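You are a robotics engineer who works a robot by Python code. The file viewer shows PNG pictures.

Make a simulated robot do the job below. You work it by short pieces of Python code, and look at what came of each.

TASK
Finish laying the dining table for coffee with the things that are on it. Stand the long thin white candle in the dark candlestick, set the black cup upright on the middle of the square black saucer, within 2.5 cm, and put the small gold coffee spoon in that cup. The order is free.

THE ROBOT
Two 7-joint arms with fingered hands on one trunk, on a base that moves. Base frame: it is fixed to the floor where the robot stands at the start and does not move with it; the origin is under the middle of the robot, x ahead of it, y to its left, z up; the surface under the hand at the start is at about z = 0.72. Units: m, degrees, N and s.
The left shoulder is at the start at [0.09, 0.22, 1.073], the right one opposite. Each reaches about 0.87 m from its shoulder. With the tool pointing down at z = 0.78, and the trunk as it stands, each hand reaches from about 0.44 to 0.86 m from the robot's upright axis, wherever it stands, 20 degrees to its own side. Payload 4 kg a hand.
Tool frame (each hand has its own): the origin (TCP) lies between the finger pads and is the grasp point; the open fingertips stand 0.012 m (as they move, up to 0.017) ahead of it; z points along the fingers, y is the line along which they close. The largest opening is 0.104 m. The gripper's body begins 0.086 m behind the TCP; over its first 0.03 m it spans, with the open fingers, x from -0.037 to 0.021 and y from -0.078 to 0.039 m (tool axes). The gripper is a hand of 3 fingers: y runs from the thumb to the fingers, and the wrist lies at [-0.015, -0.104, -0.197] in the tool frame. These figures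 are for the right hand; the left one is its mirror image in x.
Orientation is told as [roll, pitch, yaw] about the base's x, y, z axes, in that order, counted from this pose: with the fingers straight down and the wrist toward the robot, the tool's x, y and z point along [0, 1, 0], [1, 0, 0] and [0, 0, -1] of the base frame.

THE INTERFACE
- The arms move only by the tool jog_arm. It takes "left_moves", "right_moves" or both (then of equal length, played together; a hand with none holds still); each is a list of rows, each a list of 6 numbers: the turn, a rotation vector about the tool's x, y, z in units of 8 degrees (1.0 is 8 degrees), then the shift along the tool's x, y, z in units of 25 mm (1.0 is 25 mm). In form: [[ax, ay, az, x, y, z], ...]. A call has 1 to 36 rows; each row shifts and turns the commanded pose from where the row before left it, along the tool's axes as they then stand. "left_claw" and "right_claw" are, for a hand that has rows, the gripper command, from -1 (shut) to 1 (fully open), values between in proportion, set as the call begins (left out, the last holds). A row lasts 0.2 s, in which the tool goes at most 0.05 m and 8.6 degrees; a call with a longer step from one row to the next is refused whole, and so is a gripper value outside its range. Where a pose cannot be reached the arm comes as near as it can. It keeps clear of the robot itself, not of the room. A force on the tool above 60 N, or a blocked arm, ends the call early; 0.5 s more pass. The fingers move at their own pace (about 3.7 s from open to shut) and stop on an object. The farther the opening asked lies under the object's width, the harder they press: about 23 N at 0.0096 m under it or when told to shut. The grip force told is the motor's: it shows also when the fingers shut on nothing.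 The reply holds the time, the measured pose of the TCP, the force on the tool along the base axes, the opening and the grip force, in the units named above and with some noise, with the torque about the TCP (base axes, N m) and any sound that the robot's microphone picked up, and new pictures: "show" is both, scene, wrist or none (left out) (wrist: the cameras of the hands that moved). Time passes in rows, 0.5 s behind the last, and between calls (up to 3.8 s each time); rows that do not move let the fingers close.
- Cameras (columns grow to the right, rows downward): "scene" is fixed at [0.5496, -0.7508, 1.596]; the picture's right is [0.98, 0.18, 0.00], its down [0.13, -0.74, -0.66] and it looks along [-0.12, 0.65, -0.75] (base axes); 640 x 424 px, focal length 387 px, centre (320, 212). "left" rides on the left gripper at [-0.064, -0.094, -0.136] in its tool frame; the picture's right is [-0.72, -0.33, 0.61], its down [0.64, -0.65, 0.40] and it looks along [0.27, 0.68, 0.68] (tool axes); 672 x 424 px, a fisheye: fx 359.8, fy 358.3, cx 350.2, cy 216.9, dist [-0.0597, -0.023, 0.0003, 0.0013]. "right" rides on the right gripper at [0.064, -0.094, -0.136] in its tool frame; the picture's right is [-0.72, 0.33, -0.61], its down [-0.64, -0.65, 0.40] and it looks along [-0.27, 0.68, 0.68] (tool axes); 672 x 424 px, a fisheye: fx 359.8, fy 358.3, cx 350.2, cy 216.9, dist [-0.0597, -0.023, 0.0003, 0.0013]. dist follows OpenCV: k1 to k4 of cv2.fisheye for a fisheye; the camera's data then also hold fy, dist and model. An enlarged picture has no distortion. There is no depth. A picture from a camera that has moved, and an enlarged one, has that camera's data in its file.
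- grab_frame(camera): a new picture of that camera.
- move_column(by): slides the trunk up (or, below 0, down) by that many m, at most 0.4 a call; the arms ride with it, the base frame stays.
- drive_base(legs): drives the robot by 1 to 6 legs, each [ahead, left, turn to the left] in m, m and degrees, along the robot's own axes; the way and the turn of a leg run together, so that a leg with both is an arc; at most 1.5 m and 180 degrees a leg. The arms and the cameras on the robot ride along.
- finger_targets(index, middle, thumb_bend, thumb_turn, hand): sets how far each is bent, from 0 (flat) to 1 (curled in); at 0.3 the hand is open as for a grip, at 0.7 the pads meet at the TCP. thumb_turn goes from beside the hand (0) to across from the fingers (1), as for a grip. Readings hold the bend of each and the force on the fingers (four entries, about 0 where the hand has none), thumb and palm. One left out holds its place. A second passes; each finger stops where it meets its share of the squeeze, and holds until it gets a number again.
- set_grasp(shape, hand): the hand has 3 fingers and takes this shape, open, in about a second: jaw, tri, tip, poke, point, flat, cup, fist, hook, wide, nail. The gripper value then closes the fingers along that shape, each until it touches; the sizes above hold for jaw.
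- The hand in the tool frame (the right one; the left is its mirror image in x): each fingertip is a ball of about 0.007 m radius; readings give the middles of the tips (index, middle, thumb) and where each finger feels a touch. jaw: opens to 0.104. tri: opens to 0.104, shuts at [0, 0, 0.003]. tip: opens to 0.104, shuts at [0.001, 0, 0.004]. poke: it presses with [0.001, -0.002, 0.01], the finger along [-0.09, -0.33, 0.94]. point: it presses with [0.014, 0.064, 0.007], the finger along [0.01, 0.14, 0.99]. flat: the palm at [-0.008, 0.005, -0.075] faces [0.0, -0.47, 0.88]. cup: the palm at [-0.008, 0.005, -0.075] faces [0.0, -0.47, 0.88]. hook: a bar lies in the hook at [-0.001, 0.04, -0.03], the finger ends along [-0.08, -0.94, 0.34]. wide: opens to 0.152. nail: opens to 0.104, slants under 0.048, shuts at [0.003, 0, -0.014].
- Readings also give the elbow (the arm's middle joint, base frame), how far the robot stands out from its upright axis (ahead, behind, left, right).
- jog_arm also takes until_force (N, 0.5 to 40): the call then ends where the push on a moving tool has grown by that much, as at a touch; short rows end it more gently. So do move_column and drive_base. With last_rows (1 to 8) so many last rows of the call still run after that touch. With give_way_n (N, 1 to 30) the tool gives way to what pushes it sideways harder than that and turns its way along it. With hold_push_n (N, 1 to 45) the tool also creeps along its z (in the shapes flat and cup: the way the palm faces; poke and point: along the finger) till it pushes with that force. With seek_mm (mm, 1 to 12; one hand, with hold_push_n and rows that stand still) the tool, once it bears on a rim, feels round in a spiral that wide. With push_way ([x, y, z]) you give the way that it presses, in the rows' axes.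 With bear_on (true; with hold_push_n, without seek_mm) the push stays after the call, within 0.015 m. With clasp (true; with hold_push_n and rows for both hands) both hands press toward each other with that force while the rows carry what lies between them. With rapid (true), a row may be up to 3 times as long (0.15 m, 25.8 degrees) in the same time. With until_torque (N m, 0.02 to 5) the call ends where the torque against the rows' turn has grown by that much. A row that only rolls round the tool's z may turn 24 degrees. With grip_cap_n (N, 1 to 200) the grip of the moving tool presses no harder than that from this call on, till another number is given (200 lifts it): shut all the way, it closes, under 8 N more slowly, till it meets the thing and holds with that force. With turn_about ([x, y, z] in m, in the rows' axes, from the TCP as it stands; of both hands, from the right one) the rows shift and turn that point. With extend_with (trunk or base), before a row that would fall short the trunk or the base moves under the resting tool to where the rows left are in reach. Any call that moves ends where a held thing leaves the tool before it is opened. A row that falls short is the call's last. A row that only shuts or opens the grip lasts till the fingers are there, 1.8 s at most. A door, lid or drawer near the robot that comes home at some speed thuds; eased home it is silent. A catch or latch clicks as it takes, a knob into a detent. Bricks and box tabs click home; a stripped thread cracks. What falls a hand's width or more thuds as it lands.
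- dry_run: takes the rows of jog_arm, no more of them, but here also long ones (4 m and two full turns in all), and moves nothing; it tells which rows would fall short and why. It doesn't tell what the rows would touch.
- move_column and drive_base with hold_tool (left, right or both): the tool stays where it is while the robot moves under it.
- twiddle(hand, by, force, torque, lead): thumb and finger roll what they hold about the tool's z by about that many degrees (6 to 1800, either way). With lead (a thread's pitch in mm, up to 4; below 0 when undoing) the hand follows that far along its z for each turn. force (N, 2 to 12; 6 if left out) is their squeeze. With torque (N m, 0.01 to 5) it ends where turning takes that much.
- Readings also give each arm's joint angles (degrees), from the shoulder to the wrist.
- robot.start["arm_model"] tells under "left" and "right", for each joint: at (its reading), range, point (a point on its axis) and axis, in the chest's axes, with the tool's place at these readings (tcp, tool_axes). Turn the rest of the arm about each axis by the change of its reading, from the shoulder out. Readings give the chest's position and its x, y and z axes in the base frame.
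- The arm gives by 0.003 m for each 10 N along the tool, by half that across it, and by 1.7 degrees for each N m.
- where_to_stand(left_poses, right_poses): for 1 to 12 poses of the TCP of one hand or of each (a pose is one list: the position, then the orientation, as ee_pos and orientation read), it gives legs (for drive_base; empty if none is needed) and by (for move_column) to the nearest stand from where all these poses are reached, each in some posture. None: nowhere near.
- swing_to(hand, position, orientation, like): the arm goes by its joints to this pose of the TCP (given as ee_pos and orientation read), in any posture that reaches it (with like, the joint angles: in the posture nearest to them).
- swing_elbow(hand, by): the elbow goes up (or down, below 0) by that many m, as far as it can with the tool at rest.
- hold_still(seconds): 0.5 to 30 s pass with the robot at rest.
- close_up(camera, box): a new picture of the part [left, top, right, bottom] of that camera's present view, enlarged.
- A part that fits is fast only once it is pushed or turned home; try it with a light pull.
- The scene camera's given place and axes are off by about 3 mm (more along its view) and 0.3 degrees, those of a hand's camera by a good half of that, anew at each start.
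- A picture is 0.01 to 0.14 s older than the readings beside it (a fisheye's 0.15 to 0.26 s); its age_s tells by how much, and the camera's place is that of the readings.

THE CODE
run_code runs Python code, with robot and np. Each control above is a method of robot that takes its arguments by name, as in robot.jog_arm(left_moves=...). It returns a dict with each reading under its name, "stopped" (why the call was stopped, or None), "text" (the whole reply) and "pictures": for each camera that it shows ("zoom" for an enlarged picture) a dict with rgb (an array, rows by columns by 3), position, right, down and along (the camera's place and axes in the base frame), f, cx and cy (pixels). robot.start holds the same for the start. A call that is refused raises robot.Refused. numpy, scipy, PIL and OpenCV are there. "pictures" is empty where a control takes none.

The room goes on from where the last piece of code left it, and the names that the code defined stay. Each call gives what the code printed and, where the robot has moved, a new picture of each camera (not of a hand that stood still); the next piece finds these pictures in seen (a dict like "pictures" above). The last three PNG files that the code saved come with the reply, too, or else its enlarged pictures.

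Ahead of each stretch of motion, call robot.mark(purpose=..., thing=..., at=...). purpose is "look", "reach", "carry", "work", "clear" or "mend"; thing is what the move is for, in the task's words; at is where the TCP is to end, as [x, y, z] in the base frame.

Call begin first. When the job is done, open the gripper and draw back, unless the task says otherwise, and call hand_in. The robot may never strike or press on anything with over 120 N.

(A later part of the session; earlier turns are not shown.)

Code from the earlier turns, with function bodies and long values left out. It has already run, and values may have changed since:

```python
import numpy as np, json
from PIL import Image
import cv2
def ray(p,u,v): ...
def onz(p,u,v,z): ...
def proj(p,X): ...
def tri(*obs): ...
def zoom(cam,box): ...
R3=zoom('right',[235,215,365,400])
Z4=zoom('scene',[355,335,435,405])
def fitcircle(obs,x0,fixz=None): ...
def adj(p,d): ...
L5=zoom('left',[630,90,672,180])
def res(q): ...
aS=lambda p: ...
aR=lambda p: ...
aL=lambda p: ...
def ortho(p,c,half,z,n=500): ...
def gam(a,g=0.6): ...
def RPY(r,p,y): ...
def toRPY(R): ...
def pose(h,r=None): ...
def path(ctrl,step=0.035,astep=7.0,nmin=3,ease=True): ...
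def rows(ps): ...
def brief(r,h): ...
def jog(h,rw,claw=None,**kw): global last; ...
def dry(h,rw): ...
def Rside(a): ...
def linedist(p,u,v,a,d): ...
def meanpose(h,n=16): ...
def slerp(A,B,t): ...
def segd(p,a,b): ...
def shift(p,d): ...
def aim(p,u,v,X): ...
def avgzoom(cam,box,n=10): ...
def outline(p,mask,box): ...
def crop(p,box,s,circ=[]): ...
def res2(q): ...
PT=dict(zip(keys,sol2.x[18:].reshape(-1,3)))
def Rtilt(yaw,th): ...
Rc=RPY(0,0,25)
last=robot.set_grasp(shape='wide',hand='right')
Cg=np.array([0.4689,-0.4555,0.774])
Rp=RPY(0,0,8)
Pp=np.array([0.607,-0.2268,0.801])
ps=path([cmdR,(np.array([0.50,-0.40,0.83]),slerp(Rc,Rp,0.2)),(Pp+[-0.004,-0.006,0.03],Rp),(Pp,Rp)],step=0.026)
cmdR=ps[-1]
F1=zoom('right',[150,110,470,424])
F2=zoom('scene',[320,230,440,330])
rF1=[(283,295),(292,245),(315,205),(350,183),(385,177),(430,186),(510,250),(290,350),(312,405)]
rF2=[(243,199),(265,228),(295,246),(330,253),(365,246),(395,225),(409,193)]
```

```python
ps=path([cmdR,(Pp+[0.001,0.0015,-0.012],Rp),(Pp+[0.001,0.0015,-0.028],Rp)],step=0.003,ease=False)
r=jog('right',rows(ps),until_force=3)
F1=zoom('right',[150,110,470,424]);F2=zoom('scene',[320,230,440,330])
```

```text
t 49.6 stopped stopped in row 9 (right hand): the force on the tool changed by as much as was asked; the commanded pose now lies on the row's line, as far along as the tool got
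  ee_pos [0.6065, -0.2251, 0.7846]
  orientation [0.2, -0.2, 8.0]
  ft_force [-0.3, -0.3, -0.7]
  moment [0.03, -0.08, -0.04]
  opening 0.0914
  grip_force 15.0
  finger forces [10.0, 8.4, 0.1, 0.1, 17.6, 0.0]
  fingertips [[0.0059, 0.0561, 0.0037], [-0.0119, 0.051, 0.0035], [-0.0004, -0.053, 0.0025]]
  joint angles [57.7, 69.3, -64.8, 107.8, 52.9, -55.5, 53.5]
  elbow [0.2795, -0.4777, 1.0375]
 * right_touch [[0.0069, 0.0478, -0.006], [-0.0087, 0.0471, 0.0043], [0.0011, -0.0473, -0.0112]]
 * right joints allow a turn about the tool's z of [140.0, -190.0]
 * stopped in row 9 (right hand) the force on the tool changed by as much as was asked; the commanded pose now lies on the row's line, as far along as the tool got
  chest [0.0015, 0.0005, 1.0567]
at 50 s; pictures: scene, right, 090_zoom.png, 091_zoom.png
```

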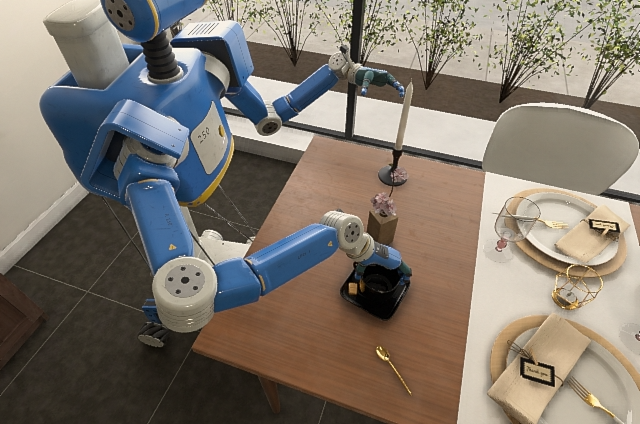

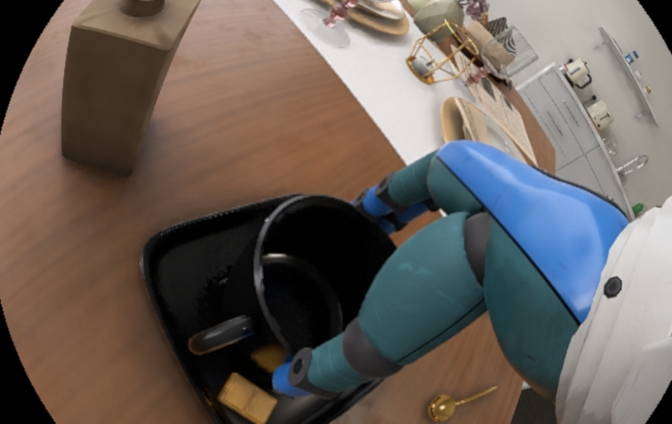

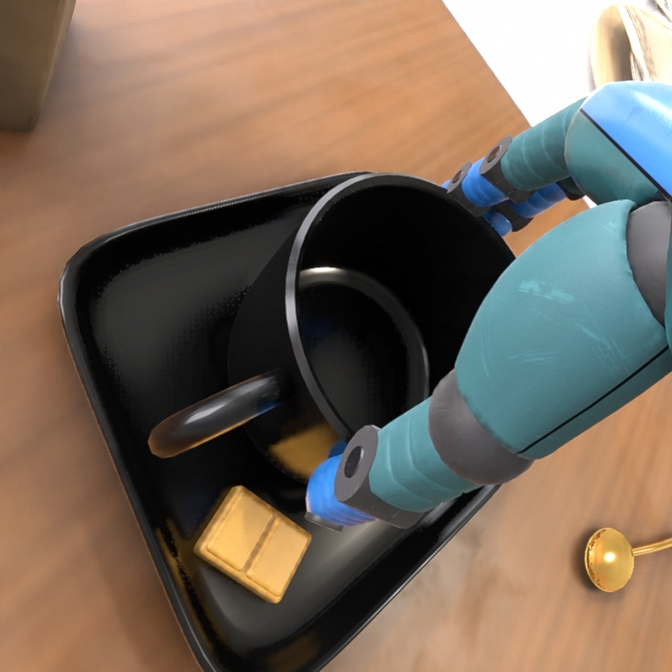

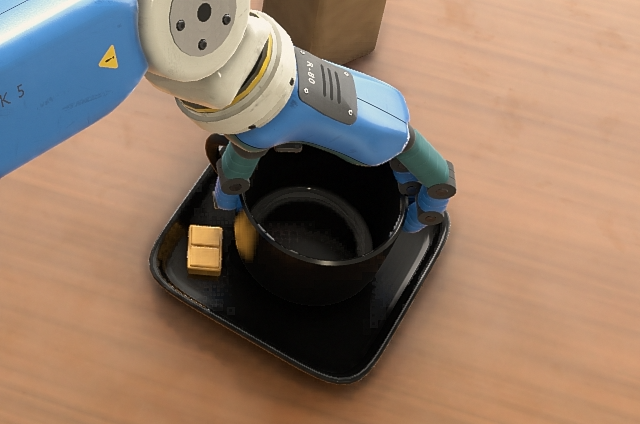

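```python
def onplane(p,u,v,a,n):
    o,d=ray(p,u,v);return o+d*((a-o)@n)/(d@n)
se,sn=PT['send'],PT['sneck'];ud=(sn-se)*[1,1,0];ud/=np.linalg.norm(ud);nn=np.array([ud[1],-ud[0],0]);print(ud,np.degrees(np.arctan2(nn[1],nn[0])))
for u,v in ((381,82),(395,82),(410,81),(430,82),(450,84),(470,85.5),(490,87),(504,88)):
    X=onplane(aR(R3),u,v,se,nn);print('R',round((X-se)@ud,4),X[2].round(4))
for u,v in ((275,151),(295,177),(312,202),(333,234),(357,270),(380,305),(400,337),(421,368),(220,68)):
    X=onplane(aS(Z4),u,v,se,nn);print('S',round((X-se)@ud,4),X[2].round(4))
F3=zoom('right',[420,370,510,424])
Image.fromarray(np.vstack([crop(R3,[310,50,530,120],5),cv2.resize(F3['rgb'],(1100,1100))[350:800]])).save('o.png')
```

```text
[-0.6463  0.7631  0.    ] 40.26378239284211
R 0.0864 0.7283
R 0.078 0.7288
R 0.0697 0.7307
R 0.0563 0.73
R 0.0413 0.7278
R 0.0264 0.7263
R 0.0109 0.7248
R -0.0002 0.7237
S 0.0863 0.7275
S 0.0745 0.7295
S 0.0642 0.7293
S 0.0515 0.7284
S 0.0373 0.7277
S 0.0238 0.7267
S 0.012 0.7249
S 0.0003 0.7247
S 0.1215 0.7295
at 52 s; pictures: o.png
```

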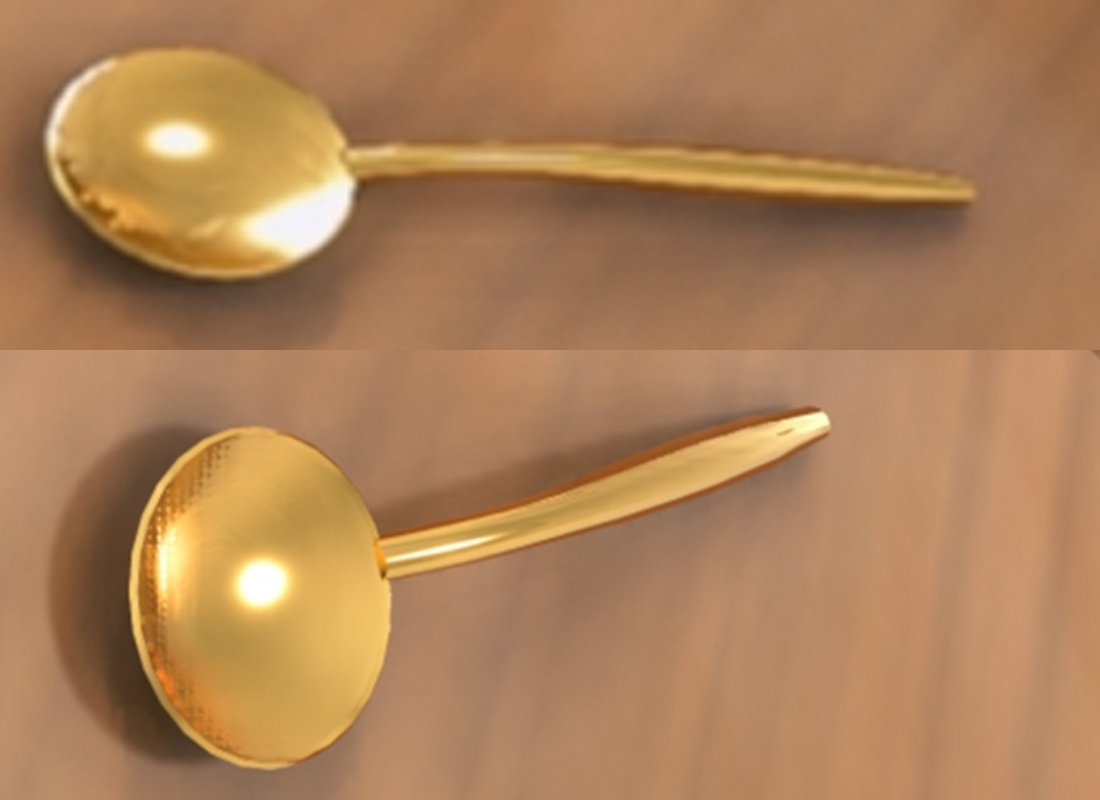

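```python
pc=np.array([Pp[0]+0.001,Pp[1]+0.0015,0.783])
up=pc+[0,0,0.05]
robot.mark(purpose='clear',thing='black cup',at=[float(x) for x in up])
r=jog('right',[[0]*6]*4+rows(path([(pc,Rp),(up,Rp)],step=0.02)),claw=0.62)
if r['stopped'] is None:
    Rs=RPY(0,0,40.3);Sg=se+0.042*ud;Sg[2]=0.7315
    pr=np.array([up[0],up[1],r['right_ee_pos'][2]-0.0005])
    ps=path([(pr,Rp),(pr+[0.01,-0.04,0.012],slerp(Rp,Rs,0.15)),(Sg+[0,0,0.10],Rs),(Sg+[0,0,0.022],Rs)],step=0.035)
    robot.mark(purpose='reach',thing='small gold coffee spoon',at=[float(x) for x in Sg])
    r=jog('right',rows(ps),claw=-0.66);cmdR=ps[-1];print(cmdR[0])
```

```text
t 55.2 stopped None
  ee_pos [0.6075, -0.2242, 0.8349]
  orientation [0.2, -0.1, 7.9]
  ft_force [0.3, 0.6, -0.1]
  moment [-0.02, 0.02, -0.03]
  opening 0.1233
  grip_force 0.0
  finger forces [0.0, 0.0, 0.1, 0.1, 0.1, 0.1]
  fingertips [[0.0065, 0.0678, -0.0026], [-0.0109, 0.0689, -0.0011], [0.0003, -0.0691, -0.0047]]
  joint angles [61.6, 71.6, -62.0, 109.5, 59.1, -59.8, 51.1]
  elbow [0.2776, -0.4835, 1.0561]
 * right joints allow a turn about the tool's z of [140.0, -190.0]
  chest [0.0014, 0.0006, 1.0567]
t 57.8 stopped None
  ee_pos [0.6712, -0.4364, 0.7524]
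  orientation [0.1, 0.0, 40.1]
  ft_force [-0.2, 0.0, -0.5]
  moment [-0.04, -0.04, -0.02]
  opening 0.0243
  grip_force 0.1
  finger forces [0.0, 0.0, 0.1, 0.0, 0.0, 0.0]
  fingertips [[0.0057, 0.0202, 0.0044], [-0.011, 0.0208, 0.0039], [0.0, -0.0206, 0.0035]]
  joint angles [51.8, 63.1, -51.2, 51.7, 111.5, -57.2, -54.8]
  elbow [0.2862, -0.4633, 1.0011]
 * right joints allow a turn about the tool's z of [160.0, -20.0]
  chest [0.0017, 0.0, 1.0568]
[ 0.6728 -0.4375  0.7535]
at 58 s; pictures: scene, right
```

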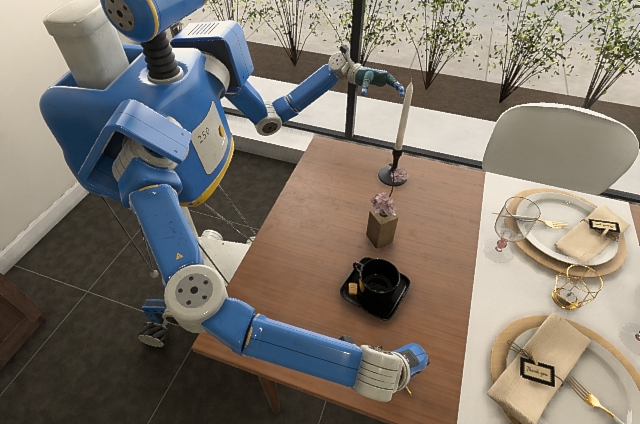

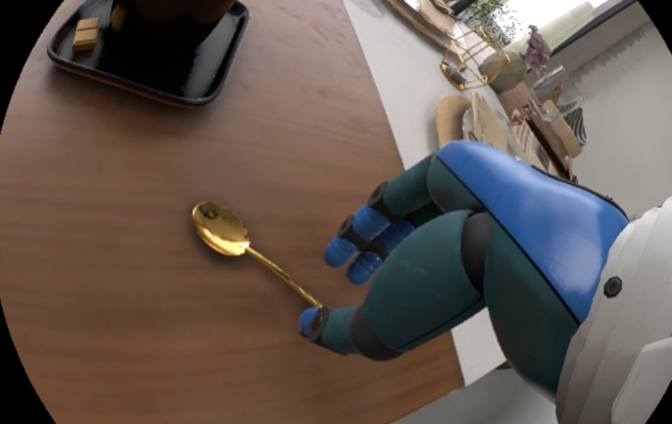

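```python
H1=zoom('right',[130,170,400,400]);H2=zoom('scene',[320,230,440,330]);H3=zoom('scene',[355,335,435,405])
```

```text
at 60 s; pictures: 097_zoom.png, 098_zoom.png, 099_zoom.png
```

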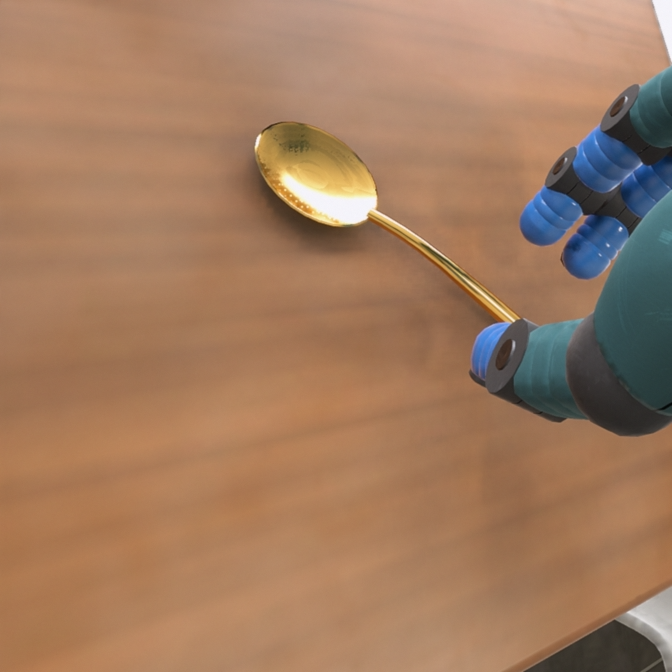

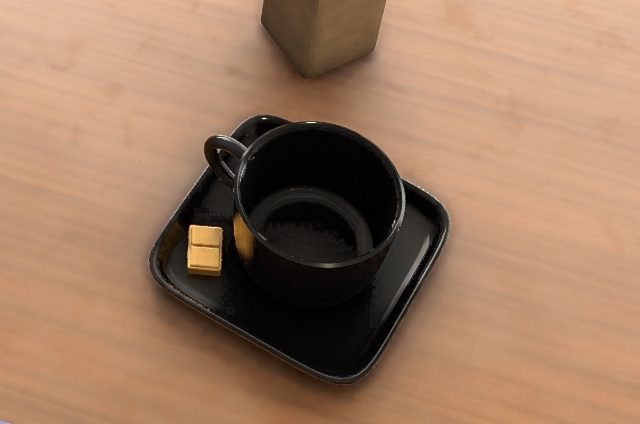

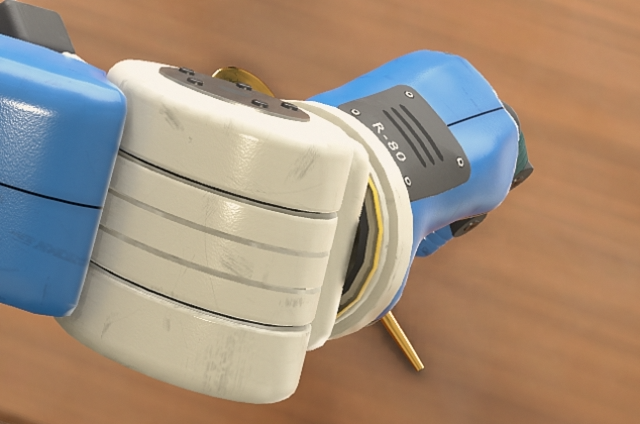

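```python
def toolof(p,h='right'):
    R=pose(h)[1];return np.array(p['position'])-R@[0.064,-0.094,-0.136],R
tp,tR=toolof(H1);print(tp)
for uv,z in (((371,213),0.7265),((430,252),0.7285),((511,319),0.7265),((262,131),0.728)):
    X=onz(H1,*uv,z);print(X,tR.T@(X-tp))
print(tri((H1,371,213),(aS(Z4),275,151),(aR(R3),381,82),(aL(L5),431,419)))
print('tips',proj(H1,[tp+tR@t for t in np.array(last['right_fingertips'])]))
rH=[(310,122),(350,130),(385,154),(405,203),(395,238),(365,262),(330,268),(290,260),(255,236),(235,190),(245,150),(275,128)]
CP,e=fitcircle([(aS(H2),rH)],[0.6,-0.227,0.048],0.7915);print('cup',CP,e)
```

```text
[ 0.6722 -0.4367  0.7524]
[ 0.6441 -0.4034  0.7265] [0.0435 0.     0.026 ]
[ 0.6568 -0.4178  0.7285] [0.0243 0.0005 0.0239]
[ 0.6774 -0.4421  0.7265] [-0.0075  0.0006  0.0259]
[ 0.6207 -0.3777  0.728 ] [ 0.0782 -0.0014  0.0245]
(array([ 0.644 , -0.4037,  0.7276]), [0.0005, 0.0001, 0.0004, 0.0001])
tips [[545.0799 218.6292]
 [588.2663 251.6374]
 [505.396  351.8469]]
cup [ 0.6053 -0.2274  0.0487] 0.0009208430821835908
at 60 s; pictures: none, as the robot has not moved
```

```python
rw=[[0,0,0,0,0,d/0.025] for d in (0.005,0.005,0.004,0.003,0.002,0.002,0.0015,0.0015,0.0015,0.0015)]
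r=jog('right',rw,until_force=2)
H1=zoom('right',[200,170,420,370])
```

```text
t 64.2 stopped stopped in row 8 (right hand): the force on the tool changed by as much as was asked; the commanded pose now lies on the row's line, as far along as the tool got
  ee_pos [0.6721, -0.4374, 0.7333]
  orientation [0.1, 0.1, 40.1]
  ft_force [-1.0, -0.6, 0.2]
  moment [0.01, 0.02, 0.0]
  opening 0.0242
  grip_force 0.1
  finger forces [0.0, 0.1, 0.1, 0.0, 0.0, 0.0]
  fingertips [[0.0057, 0.0202, 0.0044], [-0.011, 0.0208, 0.0039], [0.0, -0.0206, 0.0035]]
  joint angles [50.7, 61.2, -50.7, 49.5, 111.3, -56.4, -56.7]
  elbow [0.2874, -0.46, 0.9901]
 * right joints allow a turn about the tool's z of [150.0, -20.0]
 * stopped in row 8 (right hand) the force on the tool changed by as much as was asked; the commanded pose now lies on the row's line, as far along as the tool got
  chest [0.0016, 0.0, 1.0568]
at 64 s; pictures: scene, right, 101_zoom.png
```

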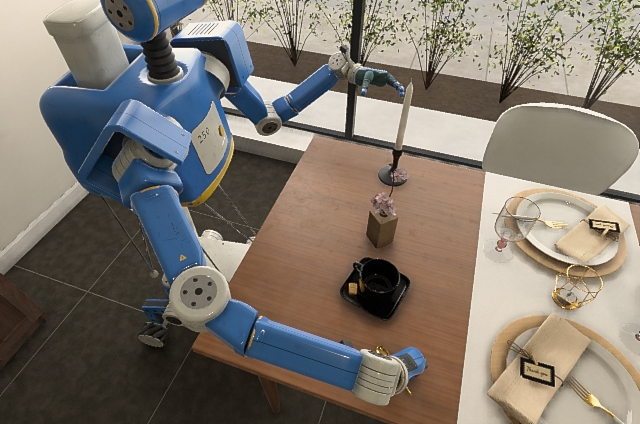

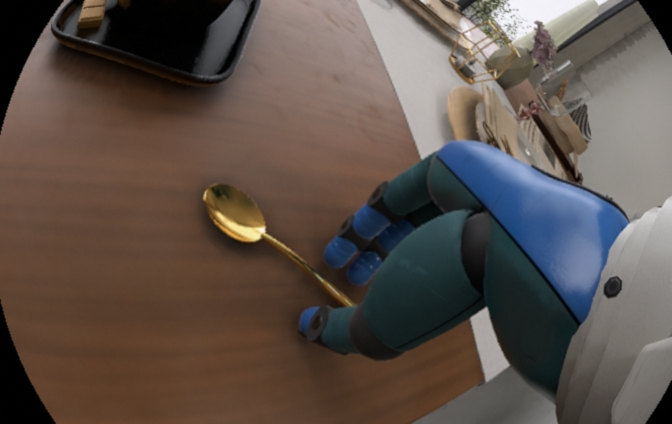

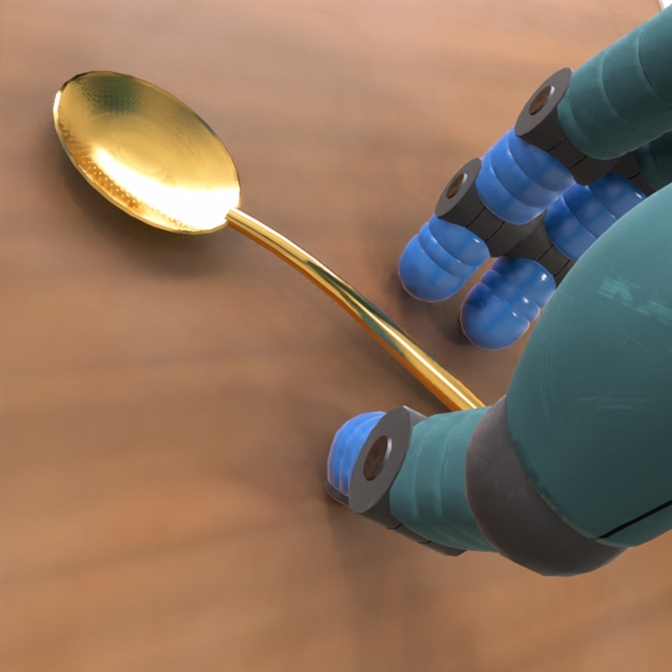

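```python
r=jog('right',[[0,0,0,0,0,0.001/0.025]]+[[0]*6]*6,claw=-1,grip_cap_n=7)
H1=zoom('right',[200,170,420,370])
```

```text
t 68.0 stopped None
  ee_pos [0.672, -0.4378, 0.7332]
  orientation [0.1, 0.1, 40.0]
  ft_force [-0.4, -0.8, 2.7]
  moment [0.01, 0.02, -0.02]
  opening 0.0
  grip_force 6.8
  finger forces [5.8, 1.1, 0.1, 0.0, 7.6, 0.0]
  fingertips [[0.0076, 0.0059, 0.004], [-0.0105, 0.0064, 0.0033], [0.0004, -0.0076, 0.003]]
  joint angles [50.6, 61.1, -50.7, 49.3, 111.2, -56.3, -56.8]
  elbow [0.2907, -0.4572, 0.9894]
 * left_mean force [0.07, 0.02, -0.25]
 * right_mean force [-0.56, -0.49, 2.69]
 * right_touch [[0.0071, 0.0011, 0.0045], [-0.011, 0.0014, 0.0062], [0.0005, -0.0031, 0.006]]
 * right joints allow a turn about the tool's z of [150.0, -10.0]
  chest [0.0015, -0.0003, 1.0572]
at 68 s; pictures: scene, right, 104_zoom.png
```

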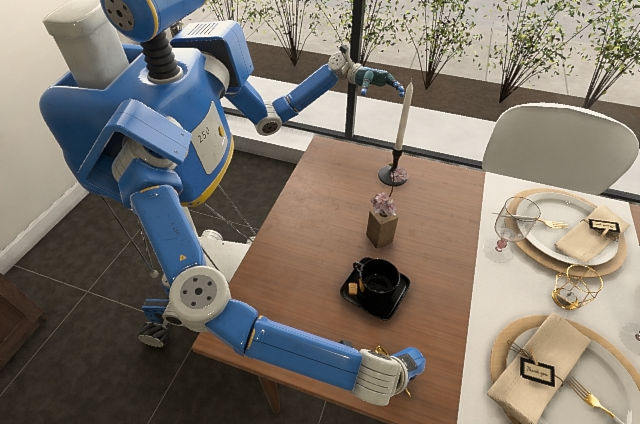

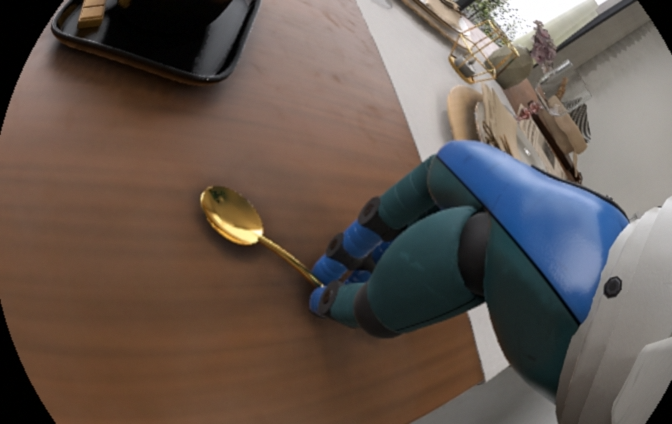

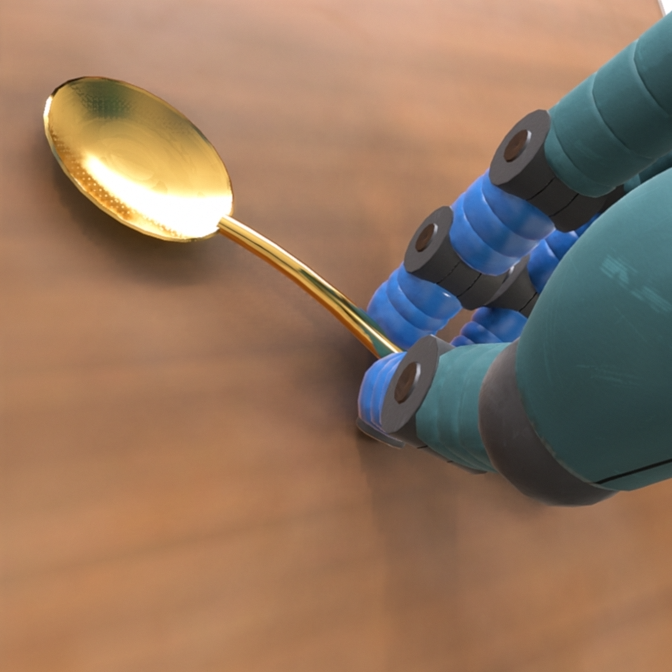

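```python
robot.mark(purpose='carry',thing='small gold coffee spoon',at=[0.62,-0.243,0.797])
r=jog('right',[[0,0,0,0,0,-d/0.025] for d in (0.004,0.006,0.008,0.008,0.006)])
H1b=zoom('right',[200,170,420,370])
```

```text
t 69.8 stopped None
  ee_pos [0.6722, -0.4373, 0.7649]
  orientation [0.0, 0.1, 40.3]
  ft_force [0.6, -0.2, -0.6]
  moment [0.02, 0.03, 0.02]
  opening 0.0
  grip_force 2.6
  finger forces [0.0, 0.0, 0.0, 0.0, 0.0, 0.0]
  fingertips [[0.0066, 0.0051, 0.0037], [-0.0105, 0.0064, 0.0033], [-0.001, -0.0051, 0.003]]
  joint angles [52.0, 63.7, -50.1, 52.7, 110.4, -58.2, -53.5]
  elbow [0.2839, -0.465, 1.0037]
 * right joints allow a turn about the tool's z of [160.0, -20.0]
  chest [0.002, -0.0005, 1.0572]
at 70 s; pictures: scene, right, 107_zoom.png
```

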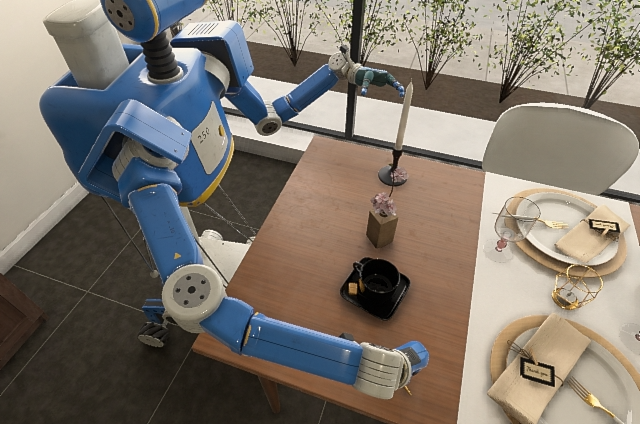

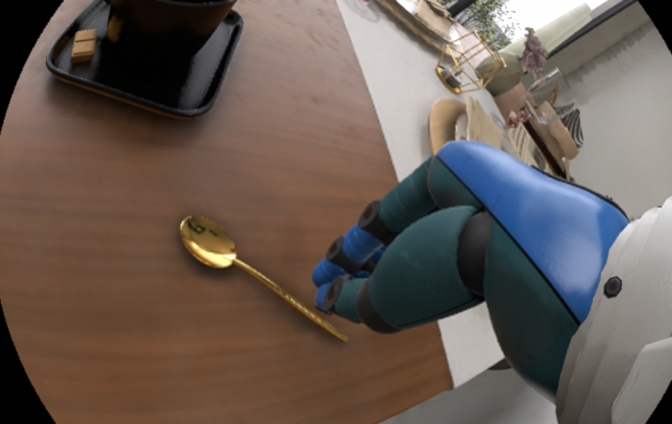

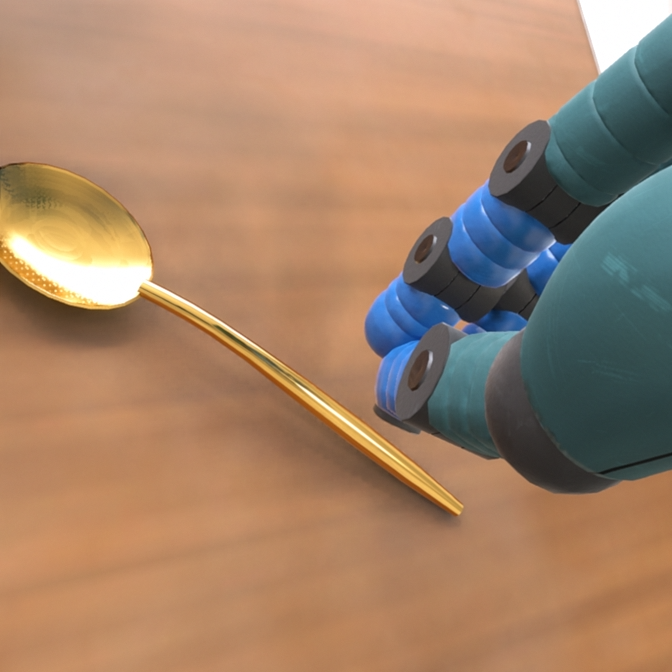

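```python
sn2=onz(H1b,143,290,0.7268);se2=onz(H1b,461,511,0.7232);print(sn2,se2)
robot.mark(purpose='mend',thing='small gold coffee spoon',at=[0.671,-0.436,0.72])
last=robot.set_grasp(shape='nail',hand='right');brief(last,'right')
r=jog('right',[[0,0,0,0,0,0.002/0.025]]*8,claw=-0.66)
print(r['right_bend'])
H1=zoom('right',[180,170,420,390])
```

```text
[ 0.6389 -0.4075  0.7268] [ 0.6977 -0.4693  0.7232]
t 71.0 stopped None
  ee_pos [0.6722, -0.4374, 0.7646]
  orientation [0.0, 0.1, 40.3]
  ft_force [0.7, 0.0, -0.4]
  moment [-0.02, 0.01, -0.02]
  opening 0.0914
  grip_force 0.1
  finger forces [0.1, 0.1, 0.1, 0.1, 0.0, 0.0]
  fingertips [[0.0011, 0.0538, 0.0045], [-0.0083, -0.0051, -0.0438], [0.0, -0.0546, 0.0028]]
  joint angles [52.0, 63.7, -50.1, 52.7, 110.4, -58.2, -53.5]
  elbow [0.2839, -0.465, 1.0037]
  chest [0.002, -0.0005, 1.0572]
t 73.3 stopped None
  ee_pos [0.6717, -0.439, 0.7469]
  orientation [0.0, 0.0, 40.3]
  ft_force [-0.1, -0.1, 0.0]
  moment [0.02, -0.01, -0.01]
  opening 0.0184
  grip_force 0.1
  finger forces [0.0, 0.1, 0.1, 0.1, 0.0, 0.0]
  fingertips [[0.0028, 0.0155, -0.0143], [-0.0089, -0.004, -0.0472], [0.0011, -0.018, -0.0153]]
  joint angles [51.0, 62.3, -49.7, 51.1, 110.3, -57.4, -55.0]
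  elbow [0.2876, -0.4628, 0.9973]
 * right joints allow a turn about the tool's z of [150.0, -20.0]
  chest [0.002, -0.0005, 1.0572]
[0.72, 0.93, 0.5, 1.0]
at 74 s; pictures: scene, right, 111_zoom.png
```

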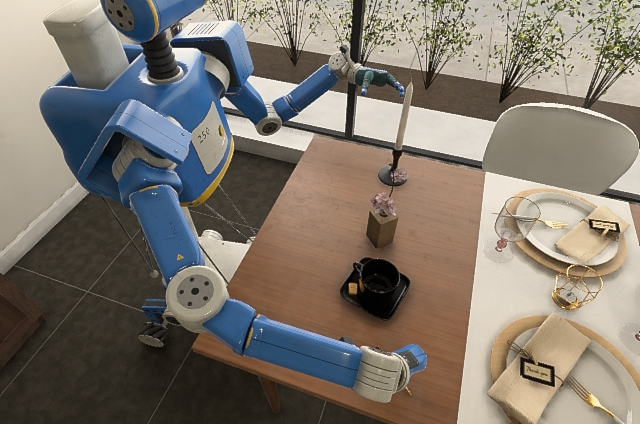

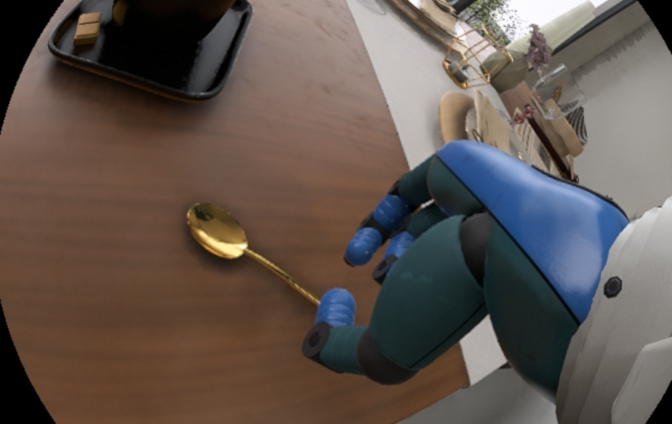

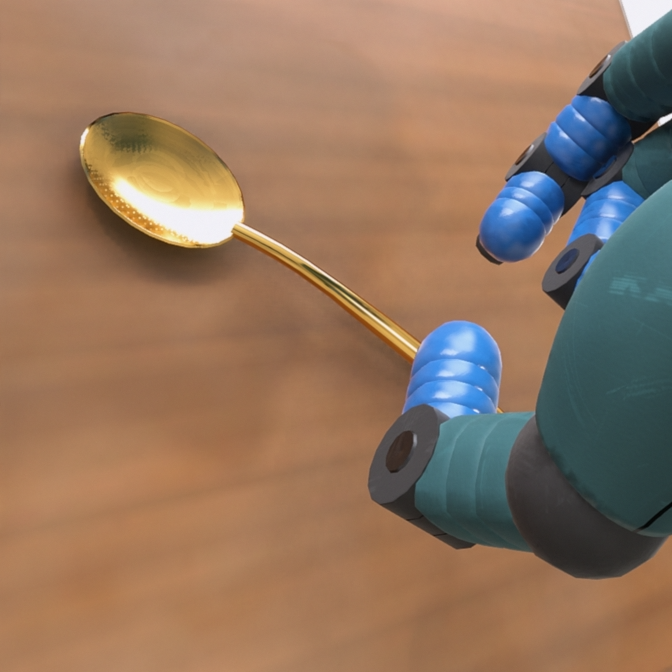

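```python
sn3=onz(H1,236,231,0.7268);print(sn3,onz(H1,414,353,0.7268))
ud2=(sn2-se2)*[1,1,0];ud2/=np.linalg.norm(ud2);yaw2=np.degrees(np.arctan2(-ud2[0],ud2[1]));print(yaw2)
tp,tR=toolof(H1);print(tp)
Rs2=RPY(0,0,yaw2);Sg2=se2+0.046*ud2-Rs2@[0.0025,-0.001,0];Sg2[2]=0.7185
robot.mark(purpose='mend',thing='small gold coffee spoon',at=[float(Sg2[0]),float(Sg2[1]),0.714])
r=jog('right',rows(path([(tp,tR),(Sg2+[0,0,0.012],Rs2),(Sg2,Rs2)],step=0.005)),until_force=3)
r=jog('right',[[0]*6]*5,hold_push_n=3)
H1=zoom('right',[200,170,420,370])
```

```text
[ 0.6399 -0.4062  0.7268] [ 0.673  -0.441   0.7268]
43.62755368126261
[ 0.6726 -0.4366  0.7468]
t 75.6 stopped None
  ee_pos [0.6684, -0.438, 0.7214]
  orientation [0.2, -0.3, 43.7]
  ft_force [0.5, 0.3, 0.0]
  moment [-0.02, 0.0, 0.05]
  opening 0.018
  grip_force 0.1
  finger forces [0.1, 0.1, 0.0, 0.1, 0.0, 0.0]
  fingertips [[0.0028, 0.0155, -0.0143], [-0.0089, -0.004, -0.0472], [0.0018, -0.017, -0.0153]]
  joint angles [49.6, 59.0, -48.2, 46.1, 111.5, -58.7, -62.8]
  elbow [0.2938, -0.4534, 0.9801]
 * right joints allow a turn about the tool's z of [160.0, -10.0]
  chest [0.0042, -0.0008, 1.0572]
t 77.2 stopped None
  ee_pos [0.669, -0.4378, 0.7122]
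  orientation [0.0, -0.3, 43.6]
  ft_force [-1.2, 0.1, 1.3]
  moment [-0.02, 0.0, -0.01]
  opening 0.0179
  grip_force 0.0
  finger forces [0.8, 0.0, 0.1, 0.0, 0.0, 0.1]
  fingertips [[0.0028, 0.0155, -0.0143], [-0.0089, -0.004, -0.0472], [0.0018, -0.017, -0.0153]]
  joint angles [49.4, 58.2, -48.0, 45.1, 111.4, -58.5, -63.5]
  elbow [0.2931, -0.454, 0.9755]
 * left_mean force [-0.1, 0.12, 0.04]
 * right_mean force [0.14, 0.07, 0.13]
 * right_touch [[0.0061, 0.0122, -0.0072], None, None]
 * right joints allow a turn about the tool's z of [160.0, -10.0]
  chest [0.004, -0.0007, 1.0572]
at 77 s; pictures: scene, right, 115_zoom.png
```

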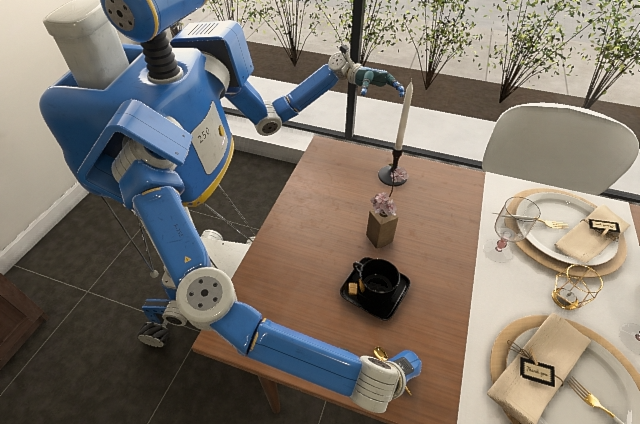

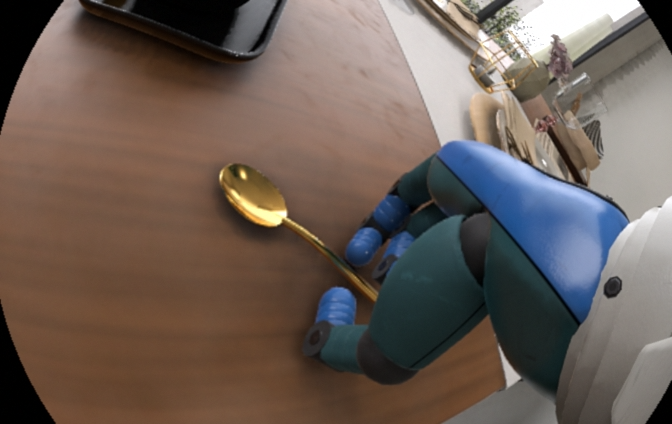

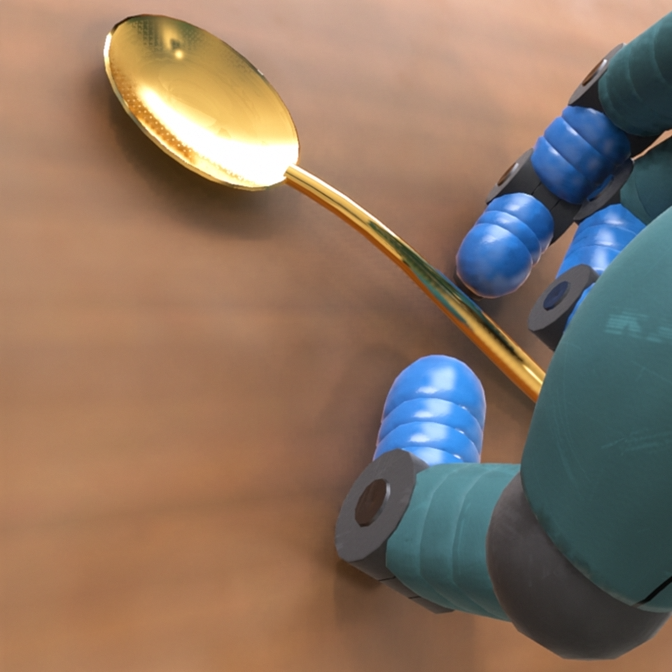

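```python
tp,tR=toolof(H1);print(tp,tR.T@(onz(H1,470,315,tp[2]+0.014)-tp))
r=jog('right',[[0,0,0,0,0.001/0.025,0]]*3+[[0]*6],hold_push_n=3)
r=jog('right',[[0]*6]*7,claw=-1,grip_cap_n=5,hold_push_n=3)
H1=zoom('right',[200,150,420,370])
```

```text
[ 0.6689 -0.4371  0.7124] [ 0.0028  0.002  -0.014 ]
t 80.7 stopped None
  ee_pos [0.6712, -0.4356, 0.7136]
  orientation [-0.1, -0.4, 43.6]
  ft_force [-1.1, -1.0, 2.3]
  moment [0.01, -0.04, -0.01]
  opening 0.0178
  grip_force 0.0
  finger forces [2.7, 0.1, 0.0, 0.0, 0.7, 0.0]
  fingertips [[0.0032, 0.0151, -0.0144], [-0.0089, -0.004, -0.0472], [0.0018, -0.017, -0.0153]]
  joint angles [49.7, 57.7, -48.1, 44.4, 111.3, -58.5, -63.7]
  elbow [0.2951, -0.4506, 0.9791]
 * right_touch [[0.0061, 0.0135, -0.0064], None, [0.0022, -0.0167, -0.0072]]
 * right joints allow a turn about the tool's z of [150.0, -10.0]
  chest [0.0022, 0.0004, 1.0564]
t 83.2 stopped None
  ee_pos [0.6697, -0.4347, 0.7129]
  orientation [-0.1, -0.4, 43.7]
  ft_force [1.0, 0.4, 2.7]
  moment [0.02, 0.01, -0.01]
  opening 0.0013
  grip_force 5.4
  finger forces [6.4, 0.0, 0.0, 0.0, 4.6, 0.1]
  fingertips [[0.0037, 0.0048, -0.014], [-0.0081, -0.0027, -0.0564], [0.0034, -0.0098, -0.0148]]
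  joint angles [49.7, 57.6, -48.1, 44.4, 111.3, -58.5, -63.7]
  elbow [0.2977, -0.4503, 0.9745]
 * left_mean force [-0.03, -0.48, -0.04]
 * right_mean force [0.37, 0.46, 2.91]
 * right_touch [[0.0043, 0.0026, -0.0113], None, [0.0033, -0.0051, -0.014]]
 * right joints allow a turn about the tool's z of [150.0, -10.0]
  chest [0.0023, 0.0007, 1.0564]
at 83 s; pictures: scene, right, 119_zoom.png
```

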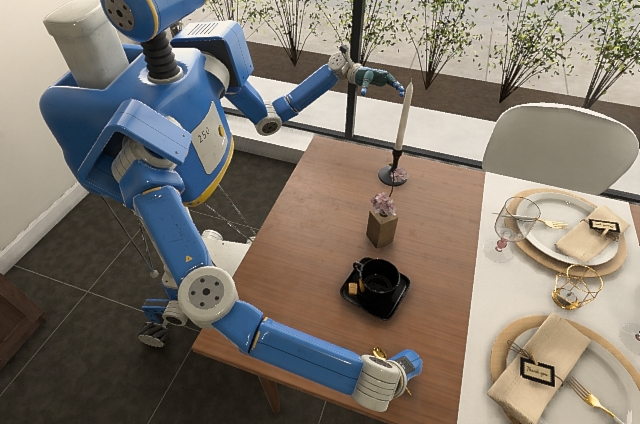

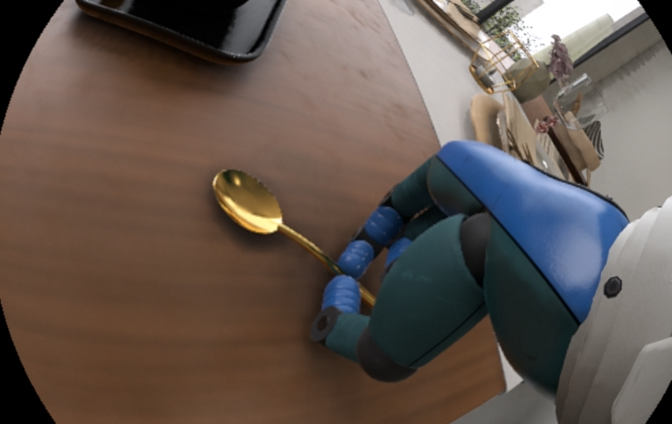

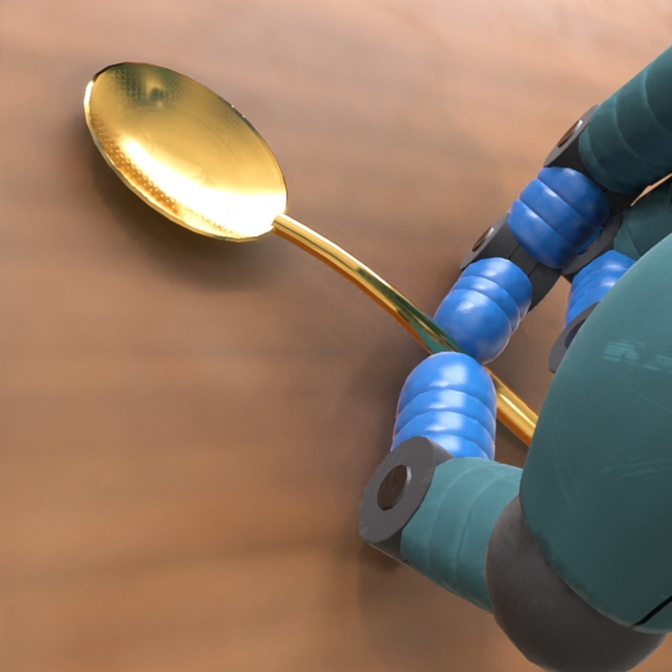

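```python
robot.mark(purpose='carry',thing='small gold coffee spoon',at=[0.62,-0.243,0.79])
r=jog('right',[[0,0,0,0,0,-d/0.025] for d in (0.004,0.006,0.008,0.008,0.008,0.006)])
H1b=zoom('right',[170,140,420,390]);H3=zoom('scene',[355,315,445,405])
```

```text
t 85.4 stopped None
  ee_pos [0.6702, -0.4355, 0.7514]
  orientation [0.0, -0.3, 43.6]
  ft_force [-0.1, -0.1, 0.2]
  moment [-0.01, -0.01, 0.0]
  opening 0.0007
  grip_force 5.2
  finger forces [3.5, 0.0, 0.0, 0.0, 3.4, 0.0]
  fingertips [[0.0037, 0.0048, -0.014], [-0.0081, -0.0027, -0.0564], [0.0034, -0.0098, -0.0148]]
  joint angles [50.9, 61.5, -47.3, 49.8, 110.2, -60.5, -59.0]
  elbow [0.2884, -0.4602, 0.9969]
 * right_touch [[0.0038, -0.0004, -0.0143], None, [0.0037, -0.0038, -0.0147]]
 * right joints allow a turn about the tool's z of [160.0, -20.0]
  chest [0.0021, -0.0002, 1.0577]
at 86 s; pictures: scene, right, 122_zoom.png, 123_zoom.png
```

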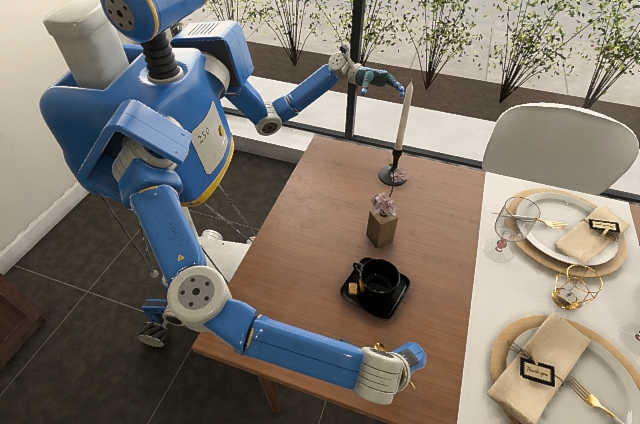

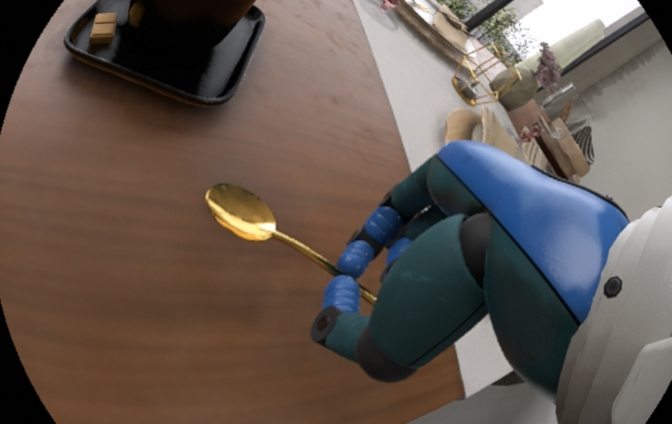

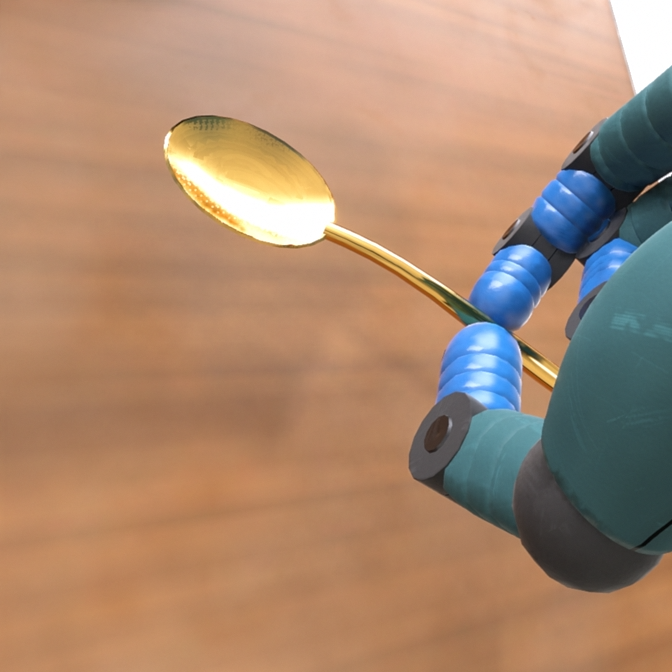

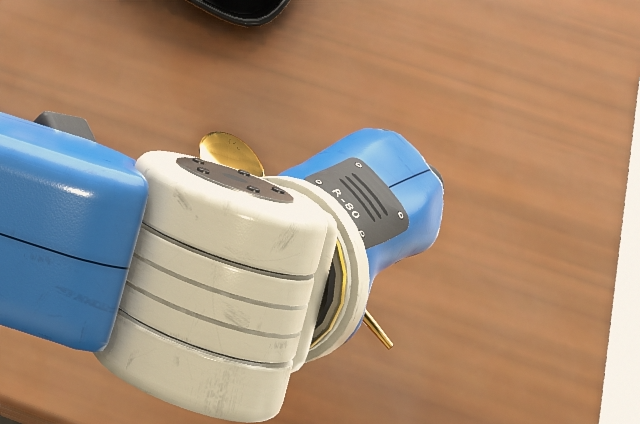

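```python
tp,tR=toolof(H1b)
X,e=tri((H1b,170,129),(aS(H3),208,135));print(X,e,tR.T@(X-tp))
grip_t=np.array([0.0037,-0.0022,-0.0143]);tip_t=tR.T@(X-tp);d=tip_t-grip_t;print(np.linalg.norm(d),np.degrees(np.arctan2(d[2],d[0])))
Rd=Rtilt(40,50);u_=np.array([-np.sin(np.radians(40)),np.cos(np.radians(40)),0])
cupc=np.array([CP[0],CP[1],0.7915])
Tpre=cupc+0.012*u_+[0,0,0.012]-Rd@tip_t
Tend=np.r_[CP[:2],0.734]+0.024*u_-Rd@tip_t
print(Tpre,Tend,Tend+Rd@grip_t)
ps=path([(tp,tR),(tp+[0,0.01,0.08],slerp(tR,Rd,0.15)),(Tpre+[0.008,-0.05,0.025],Rd),(Tpre,Rd)],step=0.022,astep=5)
hp=np.array([[0.024,0.06,-0.06],[0.024,0.039,-0.09],[0.024,0,-0.11],[0.021,-0.078,-0.1],[0.064,-0.094,-0.136],[0.02,-0.03,-0.15],[0.02,-0.07,-0.22]])
for p,R in ps+[(Tend,Rd)]:
    t=p+R@tip_t
    print(p,'tip',t,round(np.linalg.norm(t[:2]-CP[:2]),3),'vase',round(min(segd(p+R@h,[.6,-.065,.72],[.592,-.077,.9]) for h in hp),3))
dry('right',rows(ps+[(Tend,Rd)]))
```

```text
[ 0.6143 -0.3815  0.7507] [0.0004, 0.0004] [ 0.0771 -0.0031  0.0005]
0.0748999658489103 11.378363102329688
[ 0.6316 -0.2539  0.8629] [ 0.6239 -0.2447  0.7934] [ 0.6136 -0.2359  0.7997]
[ 0.6697 -0.4352  0.7512] tip [ 0.6143 -0.3815  0.7507] 0.154 vase 0.321
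[ 0.6697 -0.434   0.7595] tip [ 0.6143 -0.3803  0.7579] 0.153 vase 0.319
[ 0.6693 -0.4306  0.7759] tip [ 0.6142 -0.3768  0.7717] 0.15 vase 0.313
[ 0.6683 -0.4242  0.7959] tip [ 0.6136 -0.3704  0.7874] 0.143 vase 0.303
[ 0.6664 -0.4149  0.8146] tip [ 0.6125 -0.3614  0.8007] 0.134 vase 0.289
[ 0.6639 -0.4031  0.8309] tip [ 0.6112 -0.3504  0.8108] 0.123 vase 0.273
[ 0.661  -0.3905  0.8432] tip [ 0.6098 -0.3389  0.8171] 0.112 vase 0.256
[ 0.6578 -0.3774  0.8526] tip [ 0.6086 -0.3273  0.8206] 0.1 vase 0.238
[ 0.6545 -0.364   0.8598] tip [ 0.6075 -0.3158  0.8221] 0.088 vase 0.22
[ 0.651  -0.3496  0.8658] tip [ 0.6065 -0.3037  0.8226] 0.076 vase 0.201
[ 0.6472 -0.3333  0.8708] tip [ 0.6055 -0.29    0.8224] 0.063 vase 0.18
[ 0.6429 -0.314   0.8741] tip [ 0.6042 -0.2736  0.821 ] 0.046 vase 0.156
[ 0.6387 -0.2934  0.8742] tip [ 0.6025 -0.2555  0.8175] 0.028 vase 0.132
[ 0.6349 -0.2732  0.8704] tip [ 0.6003 -0.2369  0.8117] 0.011 vase 0.109
[ 0.6326 -0.2602  0.8658] tip [ 0.5986 -0.2244  0.8065] 0.007 vase 0.095
[ 0.6316 -0.2539  0.8629] tip [ 0.5976 -0.2182  0.8035] 0.012 vase 0.089
[ 0.6239 -0.2447  0.7934] tip [ 0.5899 -0.209   0.734 ] 0.024 vase 0.082
every row is in reach
right fingertips at the last pose, as now bent (base frame): [[0.619, -0.232, 0.799], [0.597, -0.217, 0.836], [0.608, -0.241, 0.8]]
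at 88 s; pictures: scene
```

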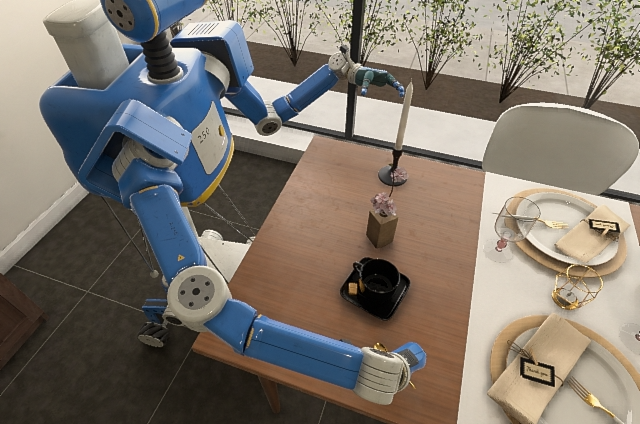

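```python
robot.mark(purpose='carry',thing='small gold coffee spoon',at=[float(x) for x in Tend])
r=jog('right',rows(ps));cmdR=ps[-1];print(toRPY(Rd))
J1=zoom('right',[100,100,420,390]);J2=zoom('scene',[320,220,440,320])
```

```text
t 91.3 stopped None
  ee_pos [0.6308, -0.2542, 0.8627]
  orientation [-50.1, 0.3, 39.9]
  ft_force [0.8, 0.2, -0.6]
  moment [0.0, -0.02, 0.01]
  opening 0.0
  grip_force 5.3
  finger forces [3.5, 0.0, 0.0, 0.1, 3.6, 0.0]
  fingertips [[0.0044, 0.0045, -0.0136], [-0.0081, -0.0027, -0.0564], [0.0016, -0.0117, -0.0145]]
  joint angles [54.8, 67.5, -58.8, 118.7, 22.7, -68.8, 16.3]
  elbow [0.2795, -0.4769, 1.025]
 * right_touch [[0.0046, -0.0017, -0.0139], None, [0.0028, -0.0053, -0.0142]]
 * right joints allow a turn about the tool's z of [180.0, -210.0]
  chest [0.0021, -0.0005, 1.0586]
[-50.   0.  40.]
at 92 s; pictures: scene, right, 128_zoom.png, 129_zoom.png
```

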